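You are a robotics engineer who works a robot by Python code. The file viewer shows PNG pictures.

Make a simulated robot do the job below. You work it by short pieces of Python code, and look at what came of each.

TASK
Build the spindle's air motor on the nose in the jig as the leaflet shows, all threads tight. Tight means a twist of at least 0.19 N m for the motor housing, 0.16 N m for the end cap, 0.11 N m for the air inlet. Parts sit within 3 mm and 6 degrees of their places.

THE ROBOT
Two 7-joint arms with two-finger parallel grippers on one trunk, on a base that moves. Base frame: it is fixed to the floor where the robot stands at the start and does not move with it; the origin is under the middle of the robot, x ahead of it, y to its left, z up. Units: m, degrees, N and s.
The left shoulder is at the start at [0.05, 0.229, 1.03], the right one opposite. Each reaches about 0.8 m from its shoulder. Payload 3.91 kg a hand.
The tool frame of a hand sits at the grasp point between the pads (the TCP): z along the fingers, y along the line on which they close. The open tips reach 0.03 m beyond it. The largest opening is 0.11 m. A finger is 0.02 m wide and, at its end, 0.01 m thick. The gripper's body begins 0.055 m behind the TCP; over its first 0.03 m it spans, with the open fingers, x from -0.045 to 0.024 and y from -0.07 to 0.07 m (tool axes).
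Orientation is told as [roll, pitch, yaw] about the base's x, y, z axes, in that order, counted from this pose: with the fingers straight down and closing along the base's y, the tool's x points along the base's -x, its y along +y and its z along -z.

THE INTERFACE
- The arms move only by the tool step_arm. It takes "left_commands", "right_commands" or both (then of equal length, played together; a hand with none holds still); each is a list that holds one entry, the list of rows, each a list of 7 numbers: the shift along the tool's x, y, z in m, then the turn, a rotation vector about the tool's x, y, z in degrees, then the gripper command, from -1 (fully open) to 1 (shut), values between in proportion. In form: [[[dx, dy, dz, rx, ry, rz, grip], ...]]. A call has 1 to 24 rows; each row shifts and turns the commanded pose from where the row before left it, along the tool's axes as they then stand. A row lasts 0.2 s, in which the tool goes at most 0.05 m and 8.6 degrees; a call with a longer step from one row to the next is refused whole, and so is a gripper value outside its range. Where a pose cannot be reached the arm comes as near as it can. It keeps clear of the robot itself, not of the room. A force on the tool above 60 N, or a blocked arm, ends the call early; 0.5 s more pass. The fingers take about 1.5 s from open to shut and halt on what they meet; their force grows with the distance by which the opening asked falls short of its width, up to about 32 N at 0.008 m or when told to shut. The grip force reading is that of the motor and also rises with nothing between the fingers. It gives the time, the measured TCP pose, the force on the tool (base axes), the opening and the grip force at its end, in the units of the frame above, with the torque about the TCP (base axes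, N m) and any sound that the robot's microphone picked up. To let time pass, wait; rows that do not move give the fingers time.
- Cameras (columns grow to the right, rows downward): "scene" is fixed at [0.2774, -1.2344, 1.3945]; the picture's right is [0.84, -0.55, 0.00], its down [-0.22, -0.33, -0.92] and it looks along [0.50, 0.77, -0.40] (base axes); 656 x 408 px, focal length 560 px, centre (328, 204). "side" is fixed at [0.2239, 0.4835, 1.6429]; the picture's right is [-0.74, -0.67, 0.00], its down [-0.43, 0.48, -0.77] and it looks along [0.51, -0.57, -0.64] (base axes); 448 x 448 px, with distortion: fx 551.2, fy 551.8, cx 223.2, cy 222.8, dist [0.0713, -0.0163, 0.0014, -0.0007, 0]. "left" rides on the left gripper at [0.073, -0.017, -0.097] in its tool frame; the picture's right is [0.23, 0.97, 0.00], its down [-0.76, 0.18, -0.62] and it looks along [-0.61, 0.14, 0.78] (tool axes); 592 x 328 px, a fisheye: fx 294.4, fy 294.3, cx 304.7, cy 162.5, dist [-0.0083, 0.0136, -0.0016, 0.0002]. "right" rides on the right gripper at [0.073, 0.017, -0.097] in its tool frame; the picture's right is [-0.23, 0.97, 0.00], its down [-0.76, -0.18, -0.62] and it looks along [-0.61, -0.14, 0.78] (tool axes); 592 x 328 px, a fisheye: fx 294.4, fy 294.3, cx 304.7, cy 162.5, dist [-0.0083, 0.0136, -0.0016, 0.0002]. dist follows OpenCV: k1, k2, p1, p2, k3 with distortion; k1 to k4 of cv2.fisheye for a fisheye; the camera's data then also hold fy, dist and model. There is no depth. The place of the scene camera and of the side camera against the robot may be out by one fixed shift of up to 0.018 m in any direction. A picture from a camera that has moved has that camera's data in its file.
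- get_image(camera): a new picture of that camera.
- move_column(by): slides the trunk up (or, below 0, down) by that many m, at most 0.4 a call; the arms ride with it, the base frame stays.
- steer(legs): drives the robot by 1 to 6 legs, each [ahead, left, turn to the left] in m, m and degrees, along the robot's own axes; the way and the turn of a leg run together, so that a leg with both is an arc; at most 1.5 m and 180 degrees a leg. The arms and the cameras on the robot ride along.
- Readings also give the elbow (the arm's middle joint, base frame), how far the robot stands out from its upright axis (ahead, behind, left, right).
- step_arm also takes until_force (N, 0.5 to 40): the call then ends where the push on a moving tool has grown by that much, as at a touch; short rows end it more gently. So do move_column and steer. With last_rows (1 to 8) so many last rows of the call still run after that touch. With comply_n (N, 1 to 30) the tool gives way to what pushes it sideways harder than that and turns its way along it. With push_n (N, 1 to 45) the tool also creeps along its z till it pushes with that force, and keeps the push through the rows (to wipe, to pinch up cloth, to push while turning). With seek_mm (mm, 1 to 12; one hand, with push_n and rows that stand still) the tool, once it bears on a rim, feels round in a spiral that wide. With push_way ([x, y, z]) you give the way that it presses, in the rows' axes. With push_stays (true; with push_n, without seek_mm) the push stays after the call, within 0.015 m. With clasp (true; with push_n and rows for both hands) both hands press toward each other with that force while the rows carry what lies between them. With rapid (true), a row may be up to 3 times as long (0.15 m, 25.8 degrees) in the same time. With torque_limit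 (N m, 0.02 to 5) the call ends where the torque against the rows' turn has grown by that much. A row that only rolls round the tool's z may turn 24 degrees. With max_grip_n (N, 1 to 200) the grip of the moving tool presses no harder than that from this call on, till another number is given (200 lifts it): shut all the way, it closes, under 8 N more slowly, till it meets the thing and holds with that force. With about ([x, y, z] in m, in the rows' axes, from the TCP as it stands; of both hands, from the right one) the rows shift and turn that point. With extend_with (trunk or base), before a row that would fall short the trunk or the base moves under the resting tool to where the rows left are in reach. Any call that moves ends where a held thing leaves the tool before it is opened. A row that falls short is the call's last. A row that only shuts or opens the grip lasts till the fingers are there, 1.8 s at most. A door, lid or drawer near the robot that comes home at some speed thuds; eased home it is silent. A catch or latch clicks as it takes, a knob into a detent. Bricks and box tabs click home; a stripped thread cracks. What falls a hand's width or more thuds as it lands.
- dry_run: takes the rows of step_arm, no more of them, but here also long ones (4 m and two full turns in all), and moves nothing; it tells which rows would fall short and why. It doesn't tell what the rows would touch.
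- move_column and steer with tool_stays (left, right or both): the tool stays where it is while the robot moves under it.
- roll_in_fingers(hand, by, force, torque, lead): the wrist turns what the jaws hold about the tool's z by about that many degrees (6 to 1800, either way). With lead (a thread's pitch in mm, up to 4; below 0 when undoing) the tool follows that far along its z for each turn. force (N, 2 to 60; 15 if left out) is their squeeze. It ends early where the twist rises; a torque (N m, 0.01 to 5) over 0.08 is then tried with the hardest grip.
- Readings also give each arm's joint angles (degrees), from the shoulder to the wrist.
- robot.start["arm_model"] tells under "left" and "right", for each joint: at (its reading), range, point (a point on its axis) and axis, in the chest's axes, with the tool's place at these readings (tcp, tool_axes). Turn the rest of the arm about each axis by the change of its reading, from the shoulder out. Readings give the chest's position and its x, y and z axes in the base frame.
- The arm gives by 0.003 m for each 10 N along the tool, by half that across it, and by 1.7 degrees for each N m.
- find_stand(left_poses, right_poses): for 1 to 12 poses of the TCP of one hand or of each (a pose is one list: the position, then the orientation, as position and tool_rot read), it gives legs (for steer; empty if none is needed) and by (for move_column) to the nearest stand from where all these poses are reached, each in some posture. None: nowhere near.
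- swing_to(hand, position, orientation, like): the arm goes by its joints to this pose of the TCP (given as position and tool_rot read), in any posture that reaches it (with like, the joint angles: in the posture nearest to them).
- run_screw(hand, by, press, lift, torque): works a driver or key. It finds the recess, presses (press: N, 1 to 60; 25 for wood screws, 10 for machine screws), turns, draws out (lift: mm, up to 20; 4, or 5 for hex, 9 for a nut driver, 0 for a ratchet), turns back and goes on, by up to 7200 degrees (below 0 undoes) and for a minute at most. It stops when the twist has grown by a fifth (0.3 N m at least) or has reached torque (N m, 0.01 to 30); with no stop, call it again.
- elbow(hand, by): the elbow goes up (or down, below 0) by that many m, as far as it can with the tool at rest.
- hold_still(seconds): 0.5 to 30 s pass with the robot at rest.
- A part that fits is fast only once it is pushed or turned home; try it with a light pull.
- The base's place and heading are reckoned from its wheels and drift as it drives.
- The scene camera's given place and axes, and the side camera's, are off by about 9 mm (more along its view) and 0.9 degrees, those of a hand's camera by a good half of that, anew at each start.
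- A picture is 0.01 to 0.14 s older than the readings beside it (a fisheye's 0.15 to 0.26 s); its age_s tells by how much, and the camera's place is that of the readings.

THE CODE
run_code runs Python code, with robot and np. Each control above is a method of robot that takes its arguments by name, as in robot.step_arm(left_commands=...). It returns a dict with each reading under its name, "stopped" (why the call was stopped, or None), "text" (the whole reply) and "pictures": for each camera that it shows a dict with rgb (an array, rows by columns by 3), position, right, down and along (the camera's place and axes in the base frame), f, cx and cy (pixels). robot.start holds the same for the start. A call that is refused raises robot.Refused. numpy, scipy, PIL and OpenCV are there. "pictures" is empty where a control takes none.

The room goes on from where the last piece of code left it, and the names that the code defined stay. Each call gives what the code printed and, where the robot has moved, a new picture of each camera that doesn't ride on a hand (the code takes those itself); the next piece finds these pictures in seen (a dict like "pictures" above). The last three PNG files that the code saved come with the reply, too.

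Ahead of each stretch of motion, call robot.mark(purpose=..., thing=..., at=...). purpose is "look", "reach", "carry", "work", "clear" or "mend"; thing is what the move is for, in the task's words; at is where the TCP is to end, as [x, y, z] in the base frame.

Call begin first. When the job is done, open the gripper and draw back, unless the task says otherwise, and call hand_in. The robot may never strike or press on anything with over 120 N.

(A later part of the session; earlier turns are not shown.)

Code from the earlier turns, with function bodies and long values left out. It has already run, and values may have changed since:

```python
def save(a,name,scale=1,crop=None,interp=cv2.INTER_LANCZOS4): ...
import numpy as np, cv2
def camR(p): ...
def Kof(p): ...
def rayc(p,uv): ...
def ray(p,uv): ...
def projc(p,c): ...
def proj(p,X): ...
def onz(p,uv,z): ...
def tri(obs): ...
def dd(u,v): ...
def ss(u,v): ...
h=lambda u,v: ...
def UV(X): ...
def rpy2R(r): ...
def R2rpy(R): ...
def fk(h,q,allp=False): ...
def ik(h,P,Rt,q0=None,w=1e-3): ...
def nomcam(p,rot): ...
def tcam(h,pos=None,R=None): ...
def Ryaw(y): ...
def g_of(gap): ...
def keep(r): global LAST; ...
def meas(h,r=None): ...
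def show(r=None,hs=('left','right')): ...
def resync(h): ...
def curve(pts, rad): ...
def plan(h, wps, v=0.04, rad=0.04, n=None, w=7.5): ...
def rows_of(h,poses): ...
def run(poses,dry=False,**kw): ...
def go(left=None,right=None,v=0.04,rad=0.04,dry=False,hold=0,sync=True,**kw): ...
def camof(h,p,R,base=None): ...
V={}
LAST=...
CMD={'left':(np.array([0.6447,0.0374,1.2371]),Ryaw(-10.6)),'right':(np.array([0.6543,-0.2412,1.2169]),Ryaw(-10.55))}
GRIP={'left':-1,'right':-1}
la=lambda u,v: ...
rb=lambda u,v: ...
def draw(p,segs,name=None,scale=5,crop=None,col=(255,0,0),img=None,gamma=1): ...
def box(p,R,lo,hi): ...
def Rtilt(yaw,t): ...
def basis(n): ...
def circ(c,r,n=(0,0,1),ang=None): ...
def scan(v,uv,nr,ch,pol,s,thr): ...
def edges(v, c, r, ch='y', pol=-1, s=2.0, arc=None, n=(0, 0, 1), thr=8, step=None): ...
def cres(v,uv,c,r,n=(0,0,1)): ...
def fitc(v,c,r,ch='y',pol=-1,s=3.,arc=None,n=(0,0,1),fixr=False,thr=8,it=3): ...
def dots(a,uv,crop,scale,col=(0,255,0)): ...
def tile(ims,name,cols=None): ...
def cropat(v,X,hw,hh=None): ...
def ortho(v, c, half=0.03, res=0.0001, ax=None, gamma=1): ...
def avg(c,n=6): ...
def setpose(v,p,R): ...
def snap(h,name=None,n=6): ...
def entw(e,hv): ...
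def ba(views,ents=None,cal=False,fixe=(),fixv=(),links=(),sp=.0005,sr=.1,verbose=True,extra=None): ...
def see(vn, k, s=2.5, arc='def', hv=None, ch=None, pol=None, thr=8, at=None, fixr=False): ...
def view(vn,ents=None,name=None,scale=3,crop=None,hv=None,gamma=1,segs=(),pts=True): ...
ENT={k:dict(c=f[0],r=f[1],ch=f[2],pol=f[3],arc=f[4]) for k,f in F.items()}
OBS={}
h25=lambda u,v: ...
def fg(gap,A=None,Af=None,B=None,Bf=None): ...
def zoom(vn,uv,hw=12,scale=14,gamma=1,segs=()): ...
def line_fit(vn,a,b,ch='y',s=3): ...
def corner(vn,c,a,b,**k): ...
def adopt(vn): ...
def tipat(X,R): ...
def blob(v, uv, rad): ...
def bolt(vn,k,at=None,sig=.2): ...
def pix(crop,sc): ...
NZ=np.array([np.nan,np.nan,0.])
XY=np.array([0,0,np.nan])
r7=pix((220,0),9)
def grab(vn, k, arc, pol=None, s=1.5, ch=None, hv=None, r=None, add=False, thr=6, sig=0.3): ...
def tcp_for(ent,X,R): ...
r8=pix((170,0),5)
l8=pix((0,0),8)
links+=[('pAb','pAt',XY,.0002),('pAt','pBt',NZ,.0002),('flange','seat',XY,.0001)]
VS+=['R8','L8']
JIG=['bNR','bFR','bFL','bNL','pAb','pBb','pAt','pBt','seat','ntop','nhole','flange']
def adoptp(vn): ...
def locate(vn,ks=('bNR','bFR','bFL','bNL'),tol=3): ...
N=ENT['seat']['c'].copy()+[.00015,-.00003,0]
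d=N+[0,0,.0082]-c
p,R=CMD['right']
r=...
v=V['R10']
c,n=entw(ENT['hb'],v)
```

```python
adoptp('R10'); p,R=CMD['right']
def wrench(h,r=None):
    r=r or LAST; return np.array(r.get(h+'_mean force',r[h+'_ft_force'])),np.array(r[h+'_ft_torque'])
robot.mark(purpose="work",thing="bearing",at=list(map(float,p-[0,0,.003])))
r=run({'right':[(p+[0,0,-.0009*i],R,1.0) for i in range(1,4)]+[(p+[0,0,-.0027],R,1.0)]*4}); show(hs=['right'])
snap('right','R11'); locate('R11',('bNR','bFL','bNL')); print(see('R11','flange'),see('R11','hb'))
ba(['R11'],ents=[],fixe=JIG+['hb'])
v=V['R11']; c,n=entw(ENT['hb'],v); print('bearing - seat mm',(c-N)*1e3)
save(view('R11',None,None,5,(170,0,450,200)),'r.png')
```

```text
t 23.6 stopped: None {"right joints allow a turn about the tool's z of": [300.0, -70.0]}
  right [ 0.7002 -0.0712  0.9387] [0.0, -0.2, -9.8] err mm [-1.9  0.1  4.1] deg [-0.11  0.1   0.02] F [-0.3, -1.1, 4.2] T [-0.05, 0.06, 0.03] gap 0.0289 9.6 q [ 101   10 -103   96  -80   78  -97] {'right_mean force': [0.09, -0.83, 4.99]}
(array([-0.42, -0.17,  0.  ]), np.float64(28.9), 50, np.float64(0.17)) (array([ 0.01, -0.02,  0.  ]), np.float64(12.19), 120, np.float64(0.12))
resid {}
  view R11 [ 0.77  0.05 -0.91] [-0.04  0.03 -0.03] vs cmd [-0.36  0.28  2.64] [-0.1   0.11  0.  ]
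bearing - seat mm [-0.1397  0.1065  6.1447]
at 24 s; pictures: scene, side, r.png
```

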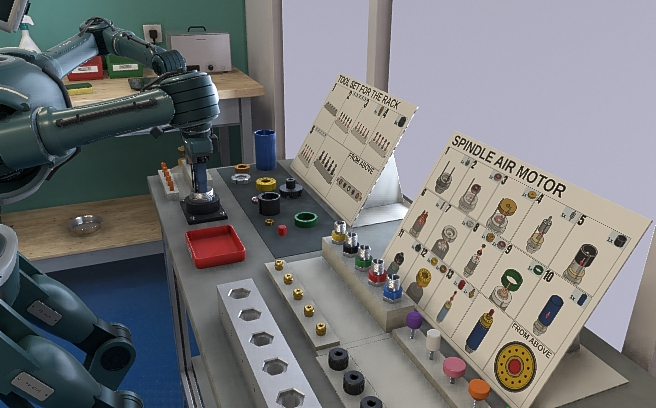

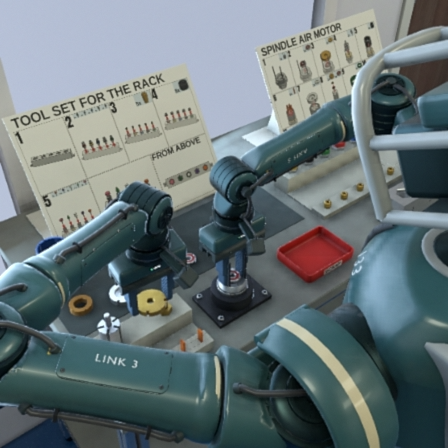

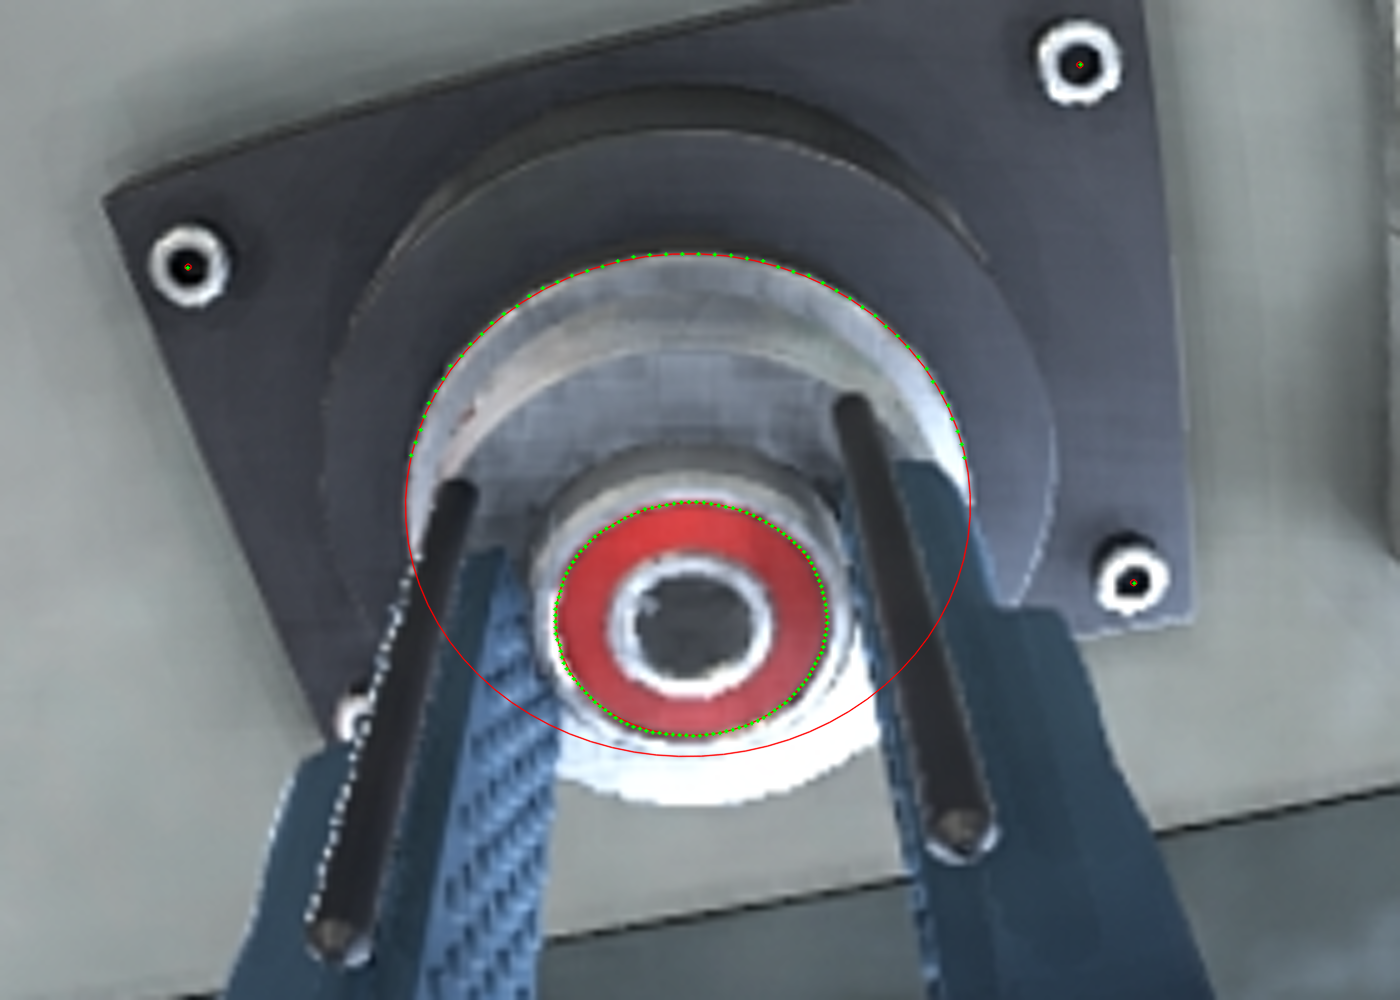

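```python
def still(h,n,g=None): return {h:[(CMD[h][0],CMD[h][1],GRIP[h] if g is None else g)]*n}
r=run(still('right',3),push_n=12,seek_mm=1.5); show(hs=['right'])
snap('right','R12'); locate('R12',('bNR','bFL','bNL'),tol=5); print(see('R12','flange'),see('R12','hb'))
ba(['R12'],ents=[],fixe=JIG+['hb'])
v=V['R12']; c,n=entw(ENT['hb'],v); print('bearing - seat mm',(c-N)*1e3)
save(view('R12',None,None,5,(170,0,450,200)),'r.png')
```

```text
t 40.6 stopped: None {"right joints allow a turn about the tool's z of": [300.0, -70.0], 'the right tool went since the first touch': [0.0, -0.0005, 0.0003]}
  right [ 0.7002 -0.0717  0.939 ] [0.6, -0.5, -9.9] err mm [-1.9 -0.4  4.4] deg [ 0.43 -0.29 -0.08] F [3.0, 5.9, 7.3] T [0.07, 0.02, -0.06] gap 0.0288 10.0 q [ 100   10 -101   97  -82   79  -96] {'right_mean force': [0.76, 0.93, 7.79]}
(array([-0.21, -0.7 ,  0.  ]), np.float64(29.02), 48, np.float64(0.18)) (array([ 0.62, -0.17,  0.01]), np.float64(12.06), 120, np.float64(0.22))
resid {'R12:bFL': 0.37, 'R12:hb': 0.94}
  view R12 [ 0.81  0.55 -1.24] [-0.19  0.08 -0.  ] vs cmd [-0.46 -0.14  2.83] [ 0.28 -0.24 -0.07]
bearing - seat mm [-0.0769 -0.1308  6.3305]
at 41 s; pictures: scene, side, r.png
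```

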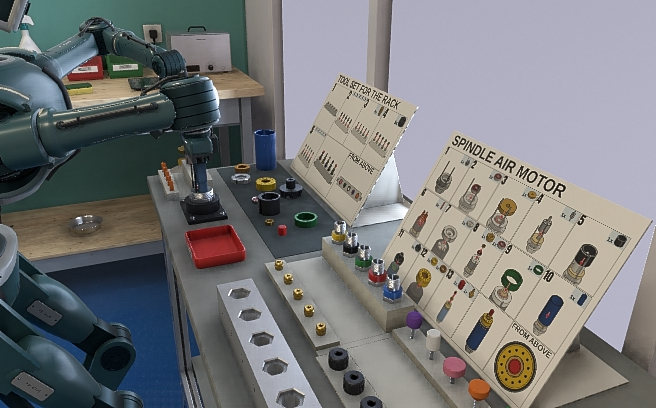

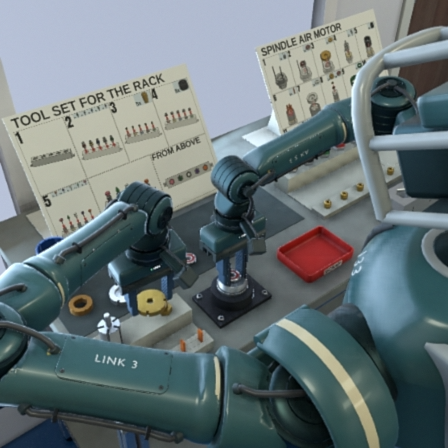

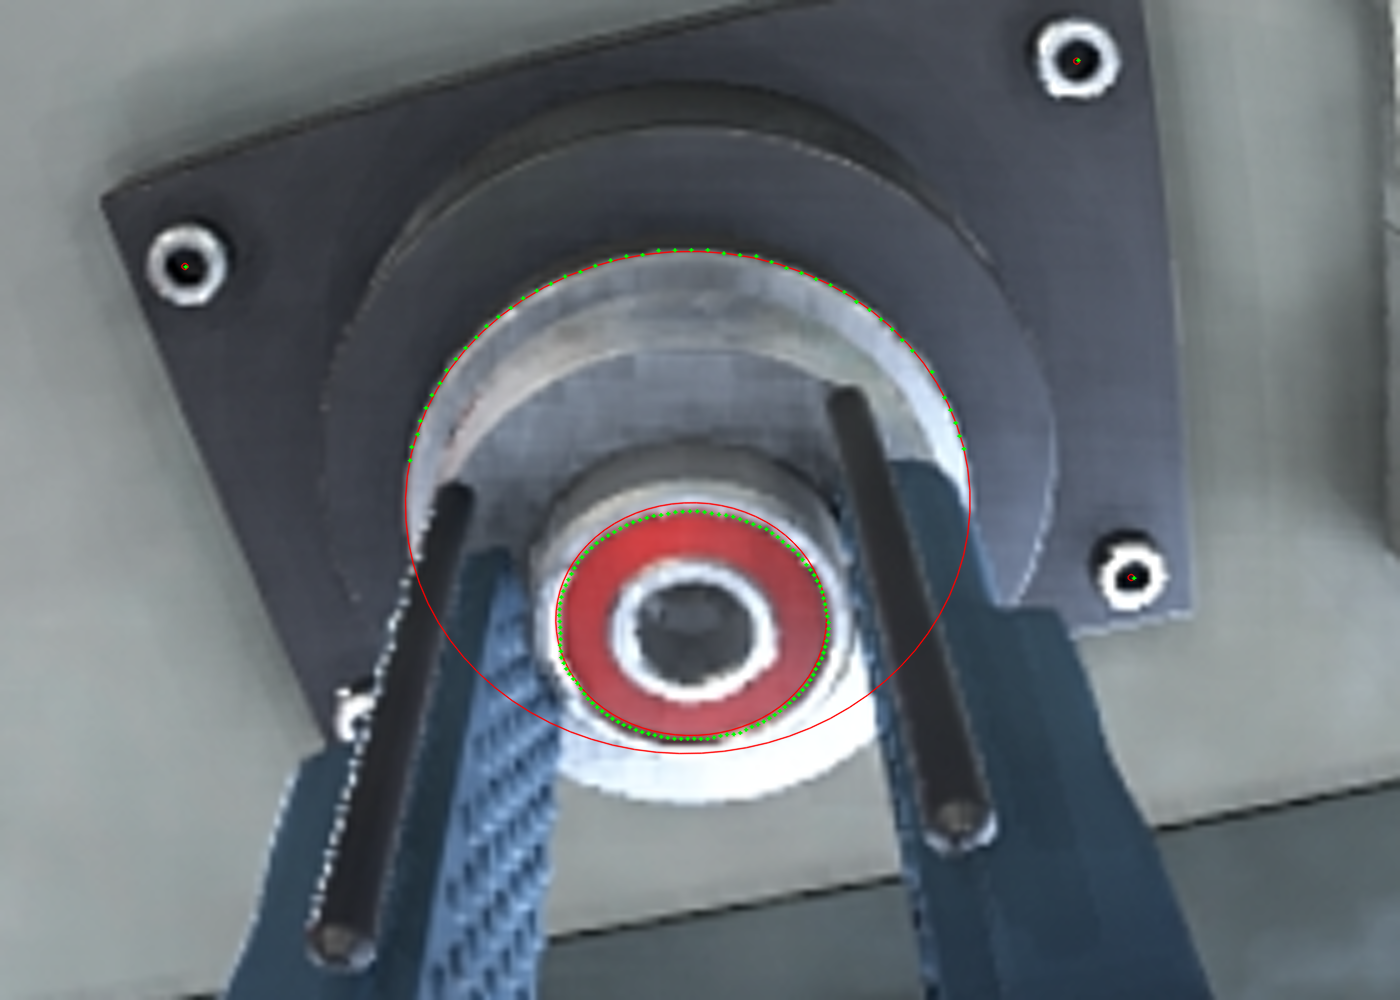

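```python
snap('left','L12'); locate('L12',('bNR','bFL'),tol=4); print(see('L12','ntop',arc=[(-150,-100)],fixr=True)); OBS.pop(('L12','ntop'),None)
ba(['L12'],ents=[],fixe=JIG)
v=V['R12']; g=v['gap']/2
fb=box(v['tp'],v['tR'],(-.0095,g,.005),(.0095,g+.008,.03))+box(v['tp'],v['tR'],(-.0095,-g-.008,.005),(.0095,-g,.03))
a=draw(V['L12'],[],None,12,(30,25,130,95),gamma=.7); b=view('L12',['seat','hb','ntop'],None,12,(30,25,130,95),hv='R12',segs=fb,gamma=.7)
save(np.vstack([a,b]),'l.png')
S4=avg('scene'); D4=avg('side')
save(np.hstack([draw(S4,[],None,14,(180,155,225,215),gamma=.7),draw(D4,[],None,14,(208,245,258,305),gamma=.7)]),'a.png')
save(np.vstack([np.hstack([draw(V[n],[],None,8,(262,75,352,160),gamma=.8) for n in ns]) for ns in(('R8','R9'),('R11','R12'))]),'r.png')
```

```text
no L12 ntop
None
resid {}
  view L12 [-0.38  0.29 -0.62] [ 0.11  0.01 -0.05] vs cmd [-0.91  1.36 -0.6 ] [-0.47  0.03  0.23]
at 41 s; pictures: l.png, a.png, r.png
```

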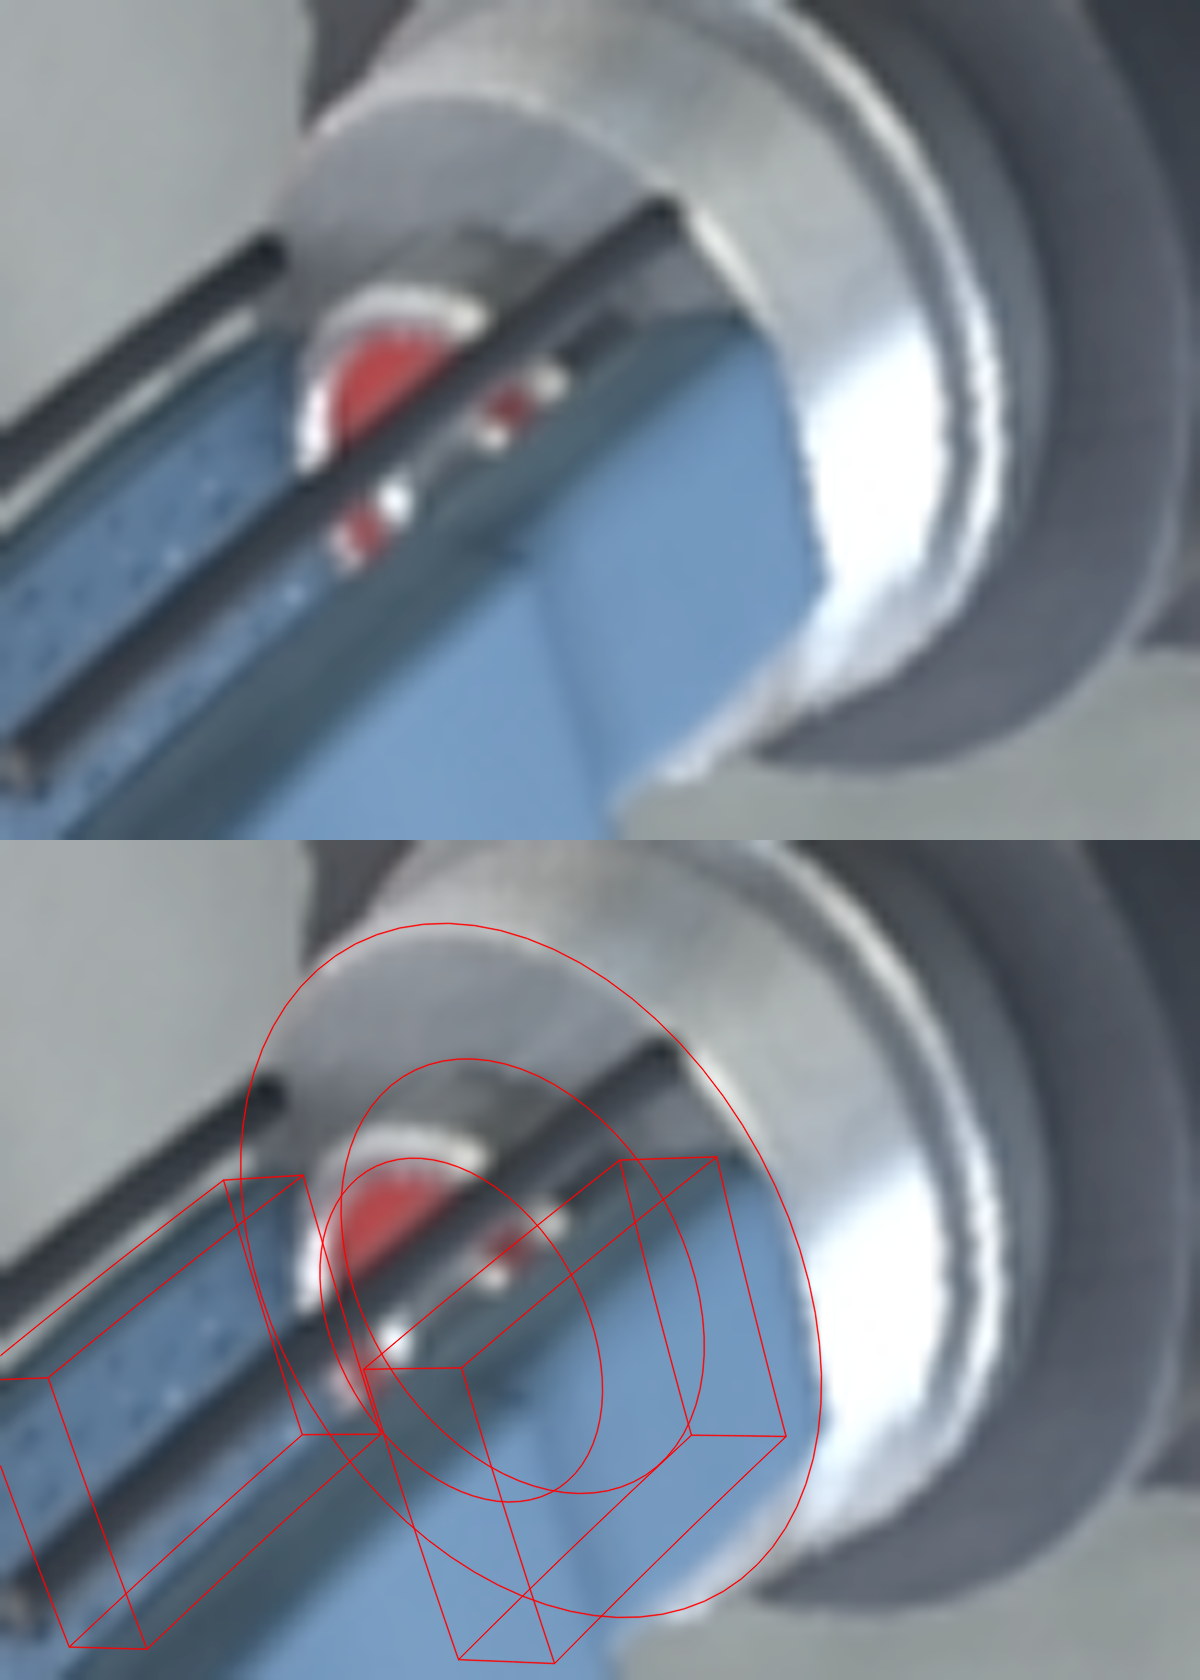

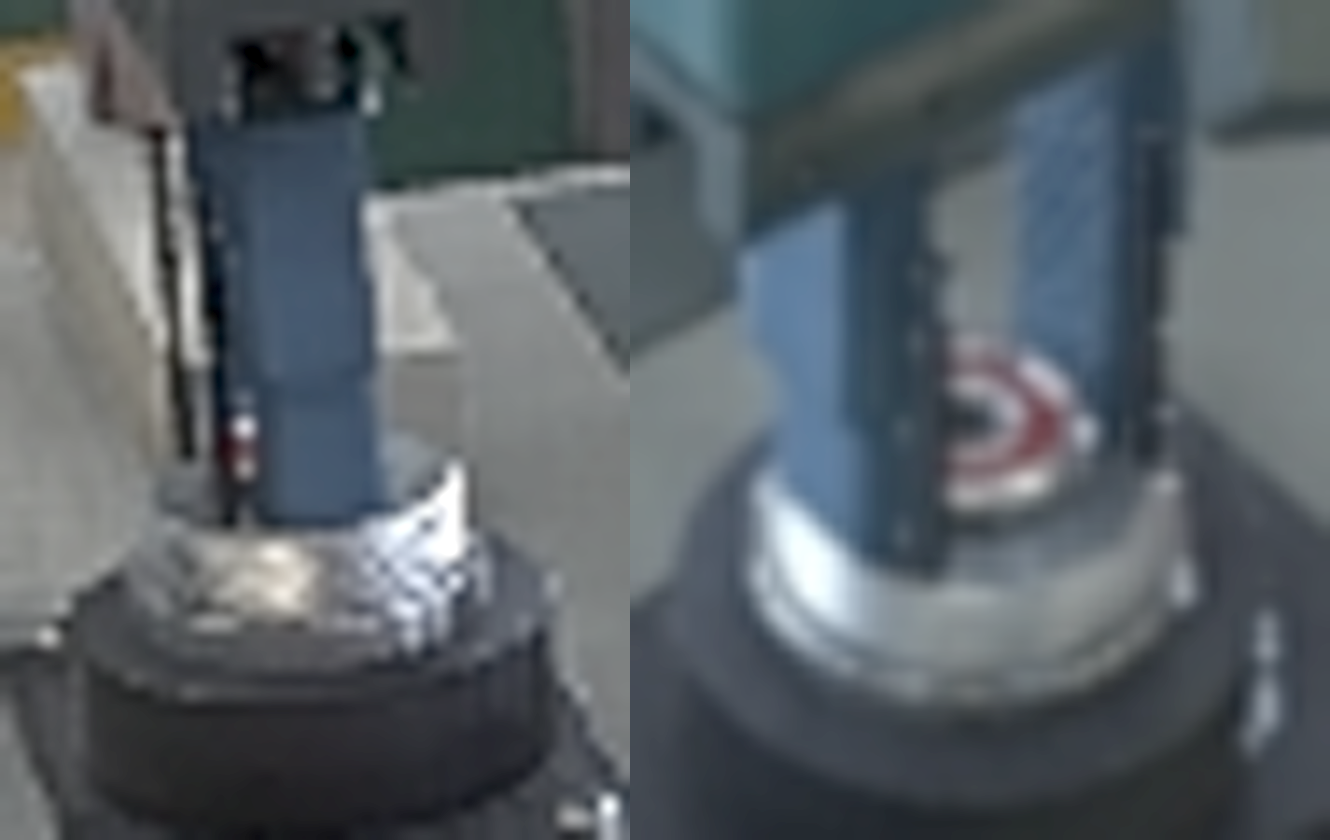

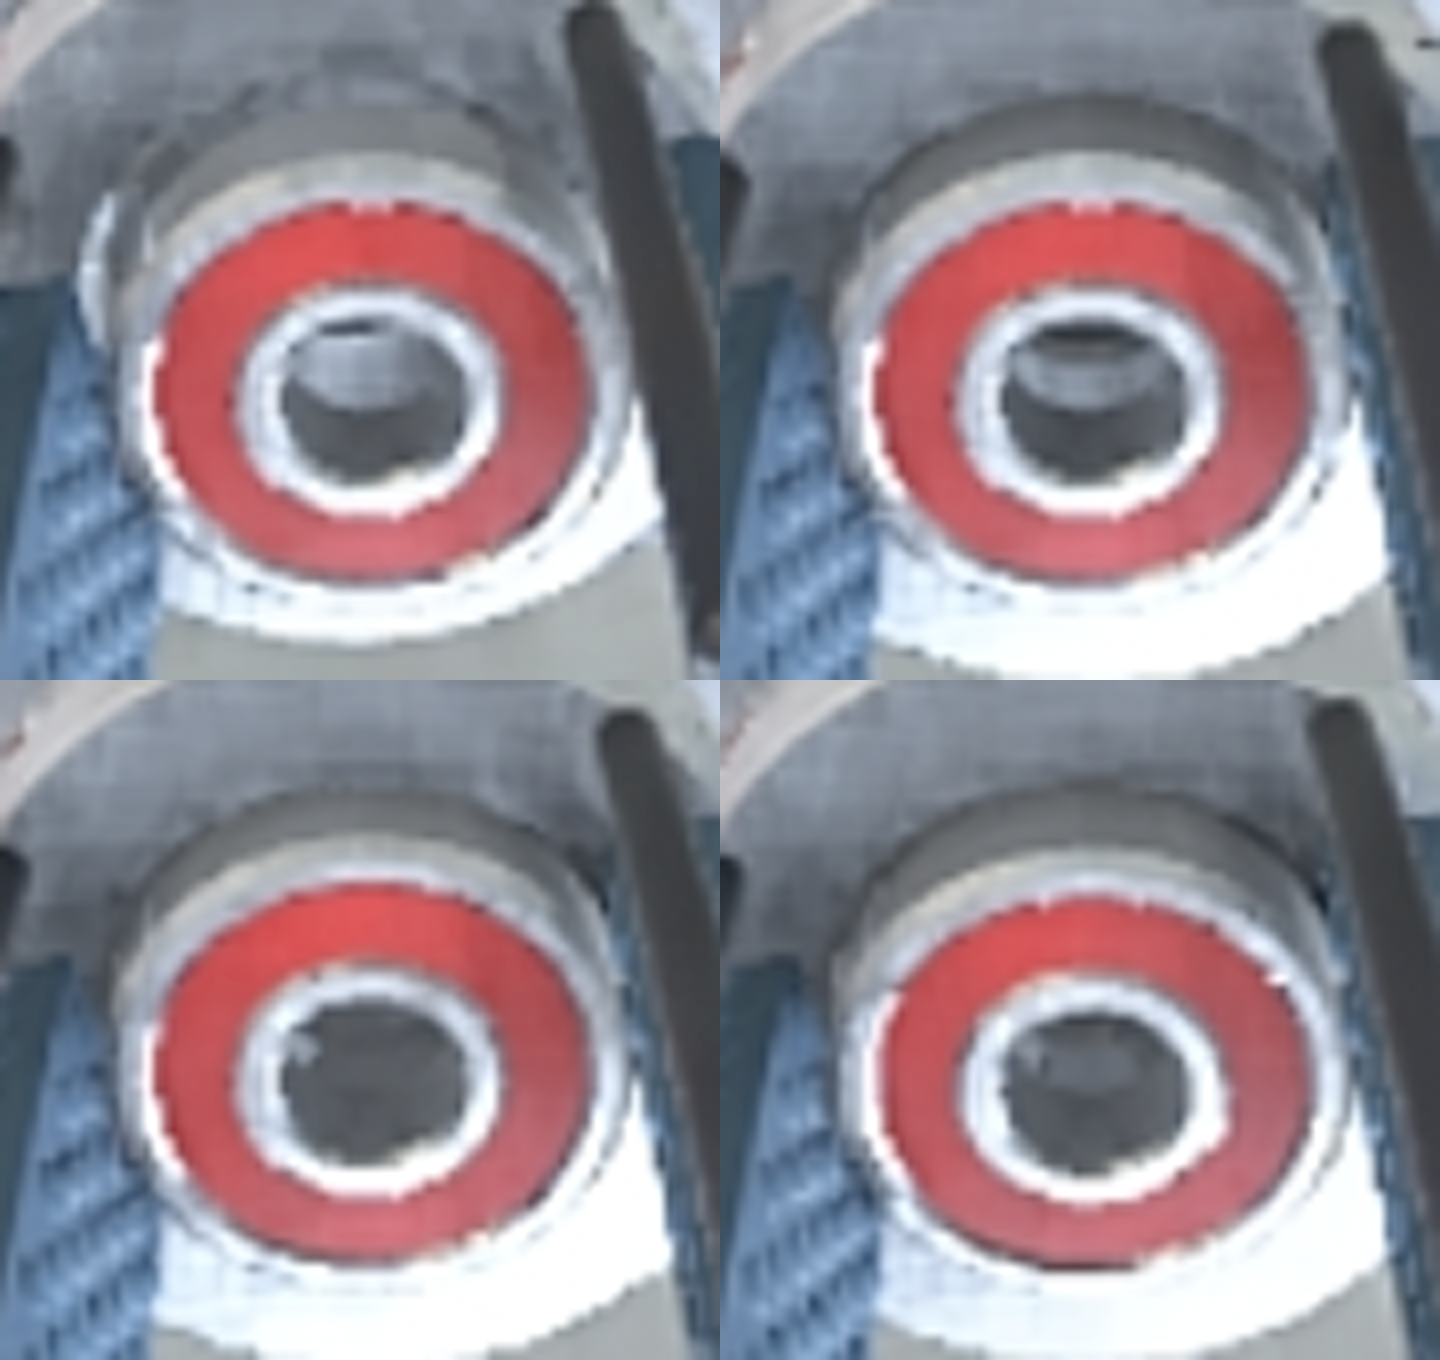

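```python
v=V['R12']; R=CMD['right'][1]; p0=v['tp']-np.array([.0004,.0008,.0033]); CMD['right']=(p0,R)
robot.mark(purpose="clear",thing="bearing",at=list(map(float,v['tp'])))
p1=v['tp']+[0,0,.0002]
r=run({'right':[((p0+p1)/2,R,1.0),(p1,R,1.0),(p1,R,1.0)]+[(p1,R,g_of(.036))]*4}); show(hs=['right'])
snap('right','R13'); locate('R13',('bNR','bFL','bNL'),tol=5); print(see('R13','flange'))
ba(['R13'],ents=[],fixe=JIG)
save(view('R13',['seat'],None,5,(170,0,450,200)),'r.png')
snap('left','L13'); save(draw(V['L13'],[],None,12,(30,25,130,95),gamma=.7),'l.png')
```

```text
t 42.3 stopped: None {"right joints allow a turn about the tool's z of": [300.0, -70.0]}
  right [ 0.7001 -0.0733  0.9376] [0.3, -0.3, -10.0] err mm [-1.6 -1.8 -0.1] deg [ 0.17 -0.05 -0.18] F [-0.4, -1.3, -0.4] T [0.03, 0.01, 0.02] gap 0.036 0.1 q [ 100   10 -101   97  -82   79  -96] {'right_mean force': [0.23, 0.28, 0.56]}
(array([-0.09, -0.21,  0.  ]), np.float64(28.7), 47, np.float64(0.15))
resid {}
  view R13 [ 0.11  0.24 -0.12] [-0.06  0.07  0.08] vs cmd [-0.74 -1.55 -0.42] [ 0.12  0.01 -0.06]
at 42 s; pictures: scene, side, r.png, l.png
```

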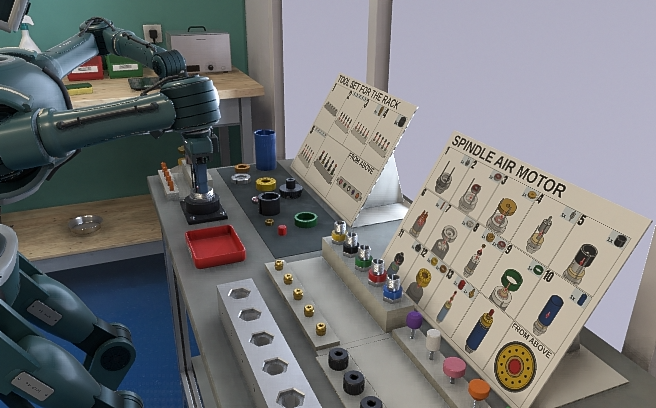

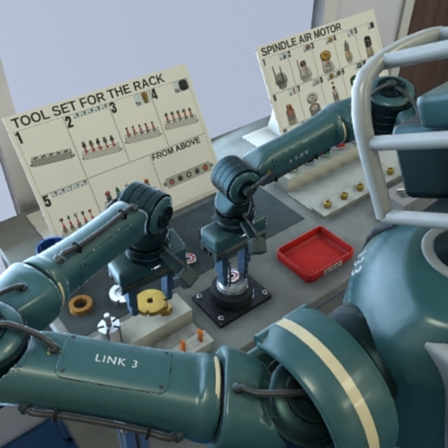

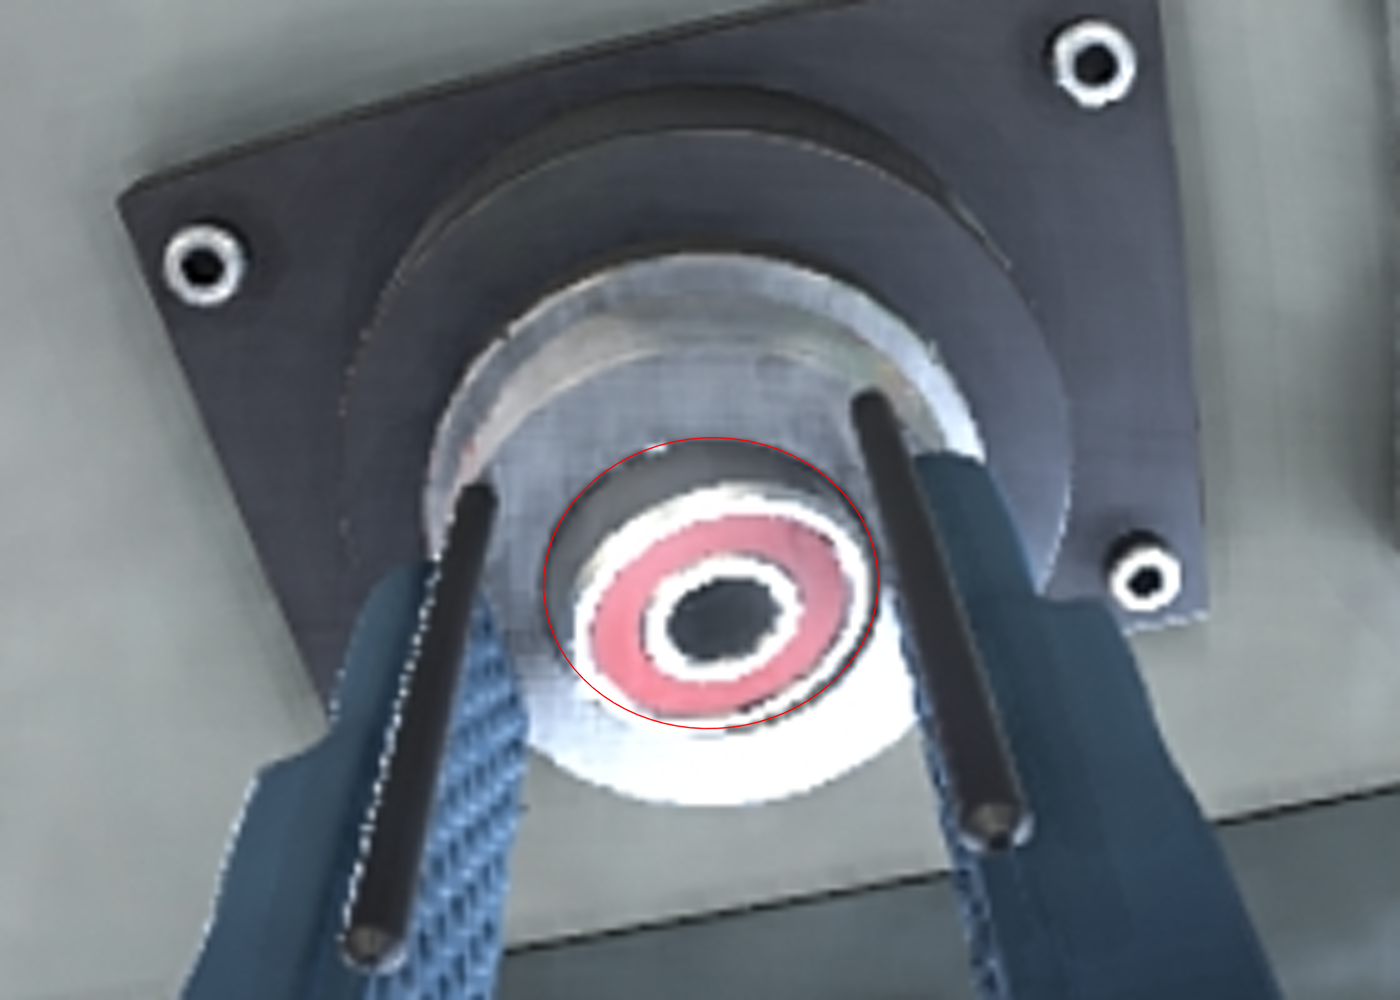

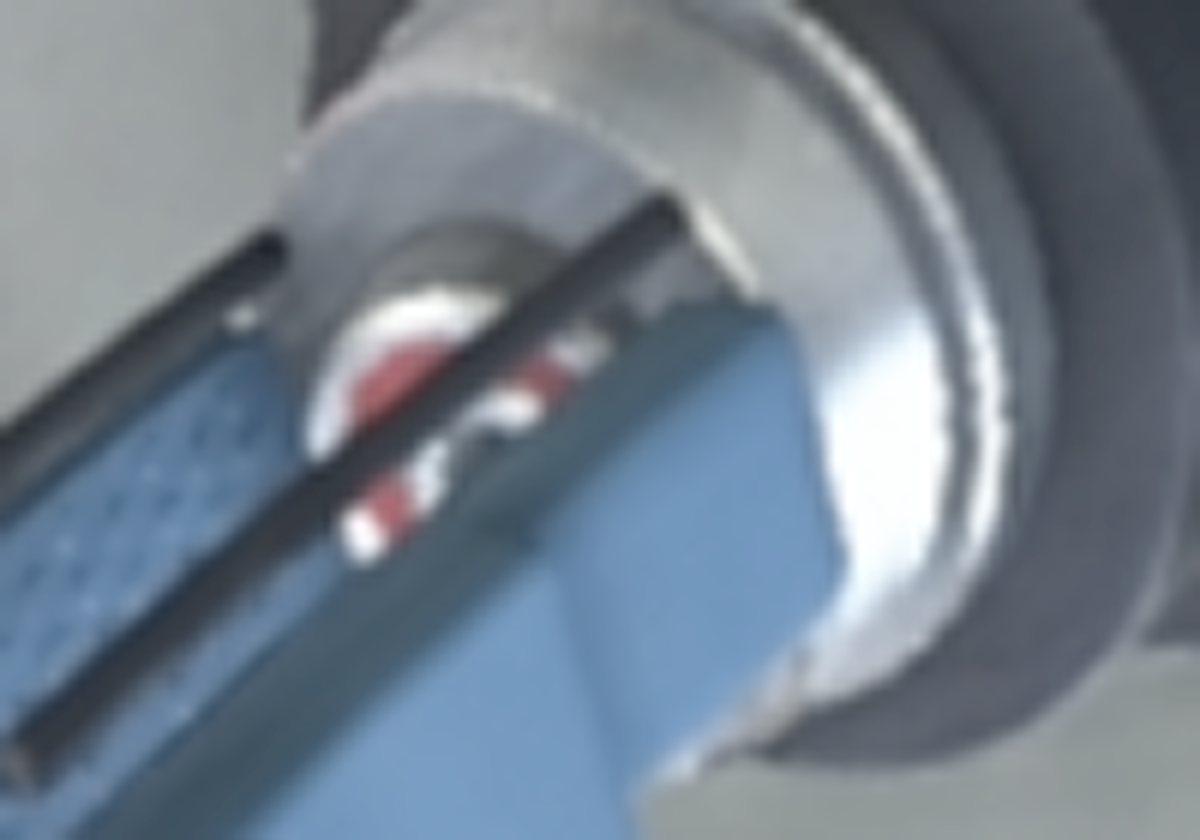

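```python
locate('L13',('bNR','bFL'),tol=4)
r13=pix((170,0),5)
man=np.array([r13(*q) for q in[(590,640),(610,580),(670,532),(760,513),(820,530),(848,580),(825,650),(760,700),(680,715),(620,695)]])
ENT['b1']=dict(c=N+[0,0,.004],r=.01215,n=np.array([.15,.1,.98]),tilt=True,ch='r',pol=-1,arc=None,pri=[(3,.01215,.00005)])
OBS['R13','b1']=(man,1.,None); 
for i in range(3): ba(['R13'],ents=['b1'],fixe=JIG,verbose=False)
print(see('R13','b1',s=1.5))
for i in range(3): ba(['R13'],ents=['b1'],fixe=JIG,verbose=False); grab('R13','b1',None,s=1.2,sig=.2)
ba(['R13','L13'],ents=['b1'],fixe=JIG)
e=ENT['b1']; print((e['c']-N)*1e3,np.degrees(np.arccos(e['n'][2])),np.degrees(np.arctan2(e['n'][1],e['n'][0])))
sg=[circ(e['c'],.015,e['n']),circ(e['c']-.008*e['n'],.015,e['n'])]
save(view('R13',['b1'],None,10,(265,75,365,160),segs=sg),'r.png'); save(view('L13',['b1'],None,12,(30,25,130,95),segs=sg),'l.png')
```

```text
(array([-0.09, -0.03,  0.03]), np.float64(11.91), 120, np.float64(0.21))
resid {}
   b1 [703.87 -71.23 907.05] r 12.15 sd [0.97 0.35 1.77 0.05 1.11 0.94] ('tilt', array([15.28,  8.12]))
  view R13 [ 0.11  0.24 -0.12] [-0.06  0.07  0.08] vs cmd [-0.74 -1.55 -0.42] [ 0.12  0.01 -0.06]
  view L13 [-0.43  0.05 -0.58] [ 0.08  0.02 -0.04] vs cmd [-0.75  0.83 -0.56] [-0.44  0.03  0.26]
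[1.656  0.2357 2.4235] 17.573166801167535 27.989152366177994
at 42 s; pictures: r.png, l.png
```

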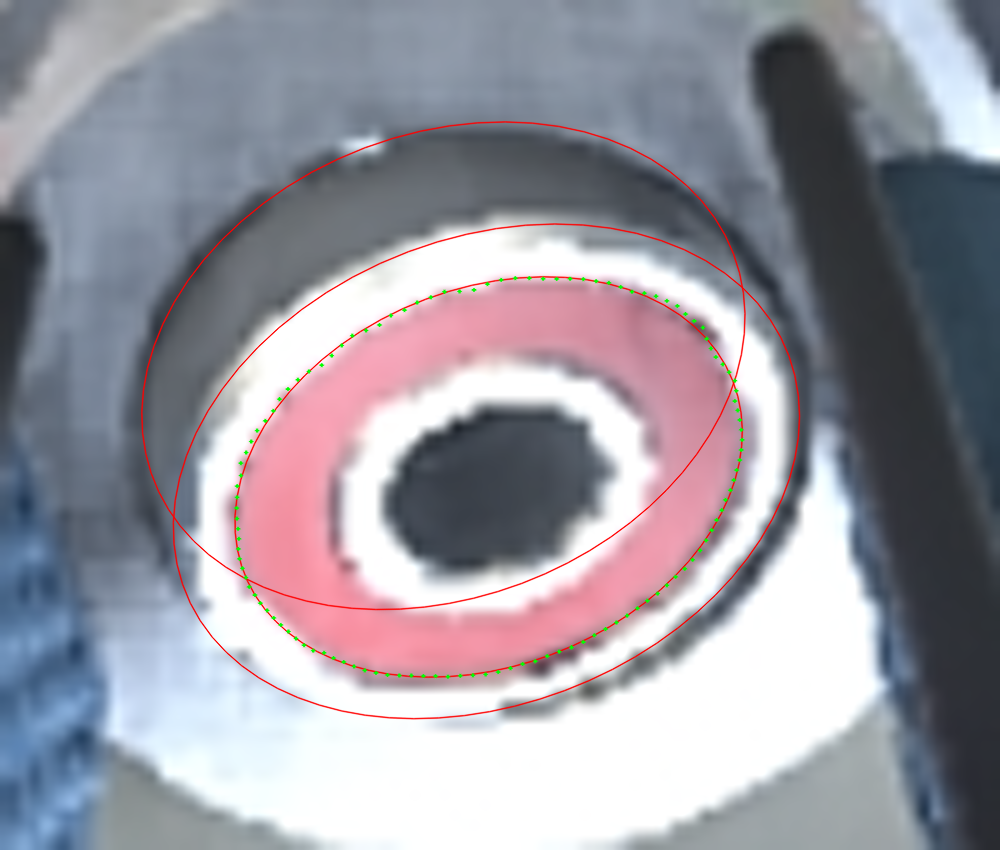

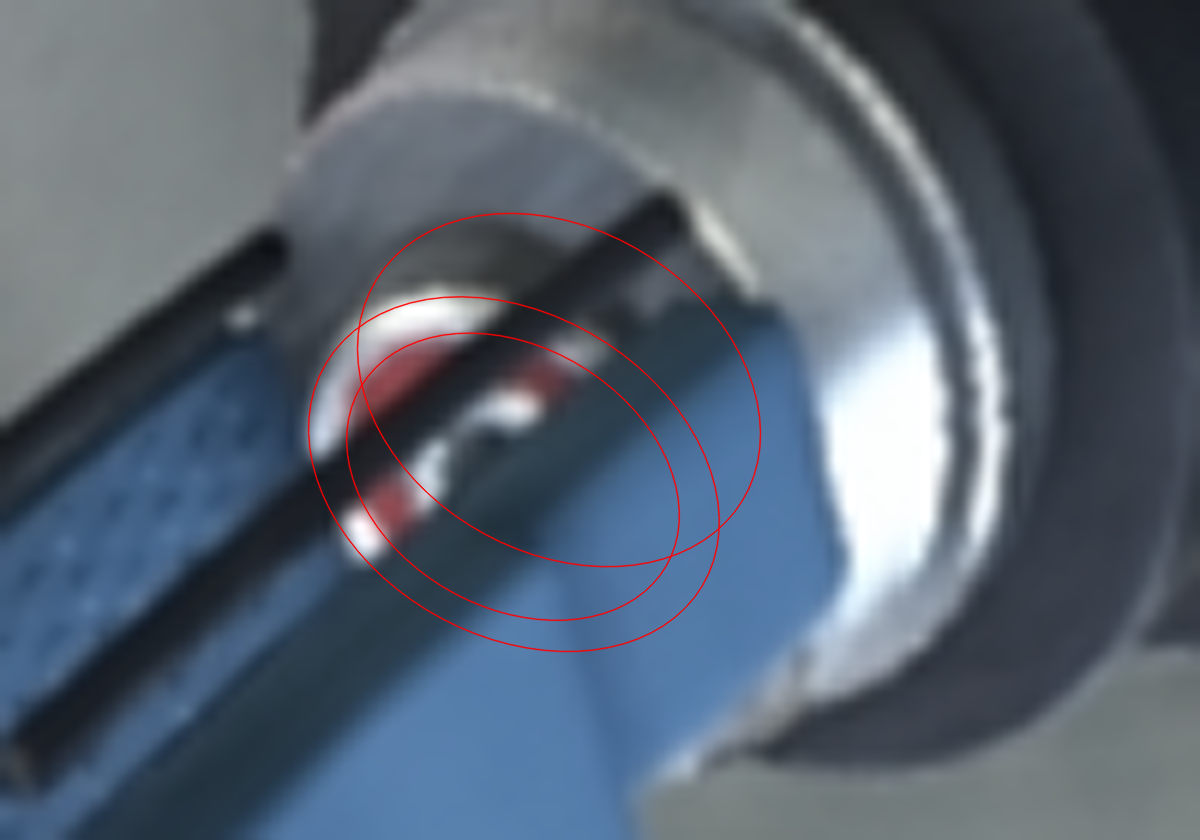

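```python
TIP=0.0326
adoptp('R13'); p,R=CMD['right']; R1_=Ryaw(28)
out=-np.array([np.cos(np.radians(28)),np.sin(np.radians(28)),0])
robot.mark(purpose="mend",thing="bearing",at=list(map(float,N+out*.0055+[0,0,TIP])))
pa=np.r_[N[:2],.9525]
ps=[(p+(pa-p)*f,R,g_of(.036)) for f in(.4,.8,1)]+[(pa,R,1.0)]*4
run({'right':ps}); print(LAST['right_finger_gap'])
if LAST['right_finger_gap']<.004:
    r=go(right=[(np.r_[(N+out*.0055)[:2],.949],R1_,None)],hold=2)
show(hs=['right'])
snap('right','R14'); locate('R14',tol=4); 
save(view('R14',['seat','b1','bNR','bFR','bFL','bNL'],None,5,(170,0,450,200)),'r.png')
snap('left','L14'); save(draw(V['L14'],[],None,12,(30,25,130,95),gamma=.7),'l.png')
```

```text
0.0
t 48.0 stopped: None {"right joints allow a turn about the tool's z of": [340.0, -30.0]}
  right [ 0.6973 -0.0744  0.9498] [0.1, 0.2, 27.8] err mm [-0.1 -0.4  0.8] deg [-0.01  0.22 -0.2 ] F [-0.1, 0.4, 0.2] T [0.0, -0.01, -0.01] gap 0.0 0.0 q [  99   11  -98   97  -82   83 -134] {'right_mean force': [0.09, -0.03, 0.32]}
at 48 s; pictures: scene, side, r.png, l.png
```

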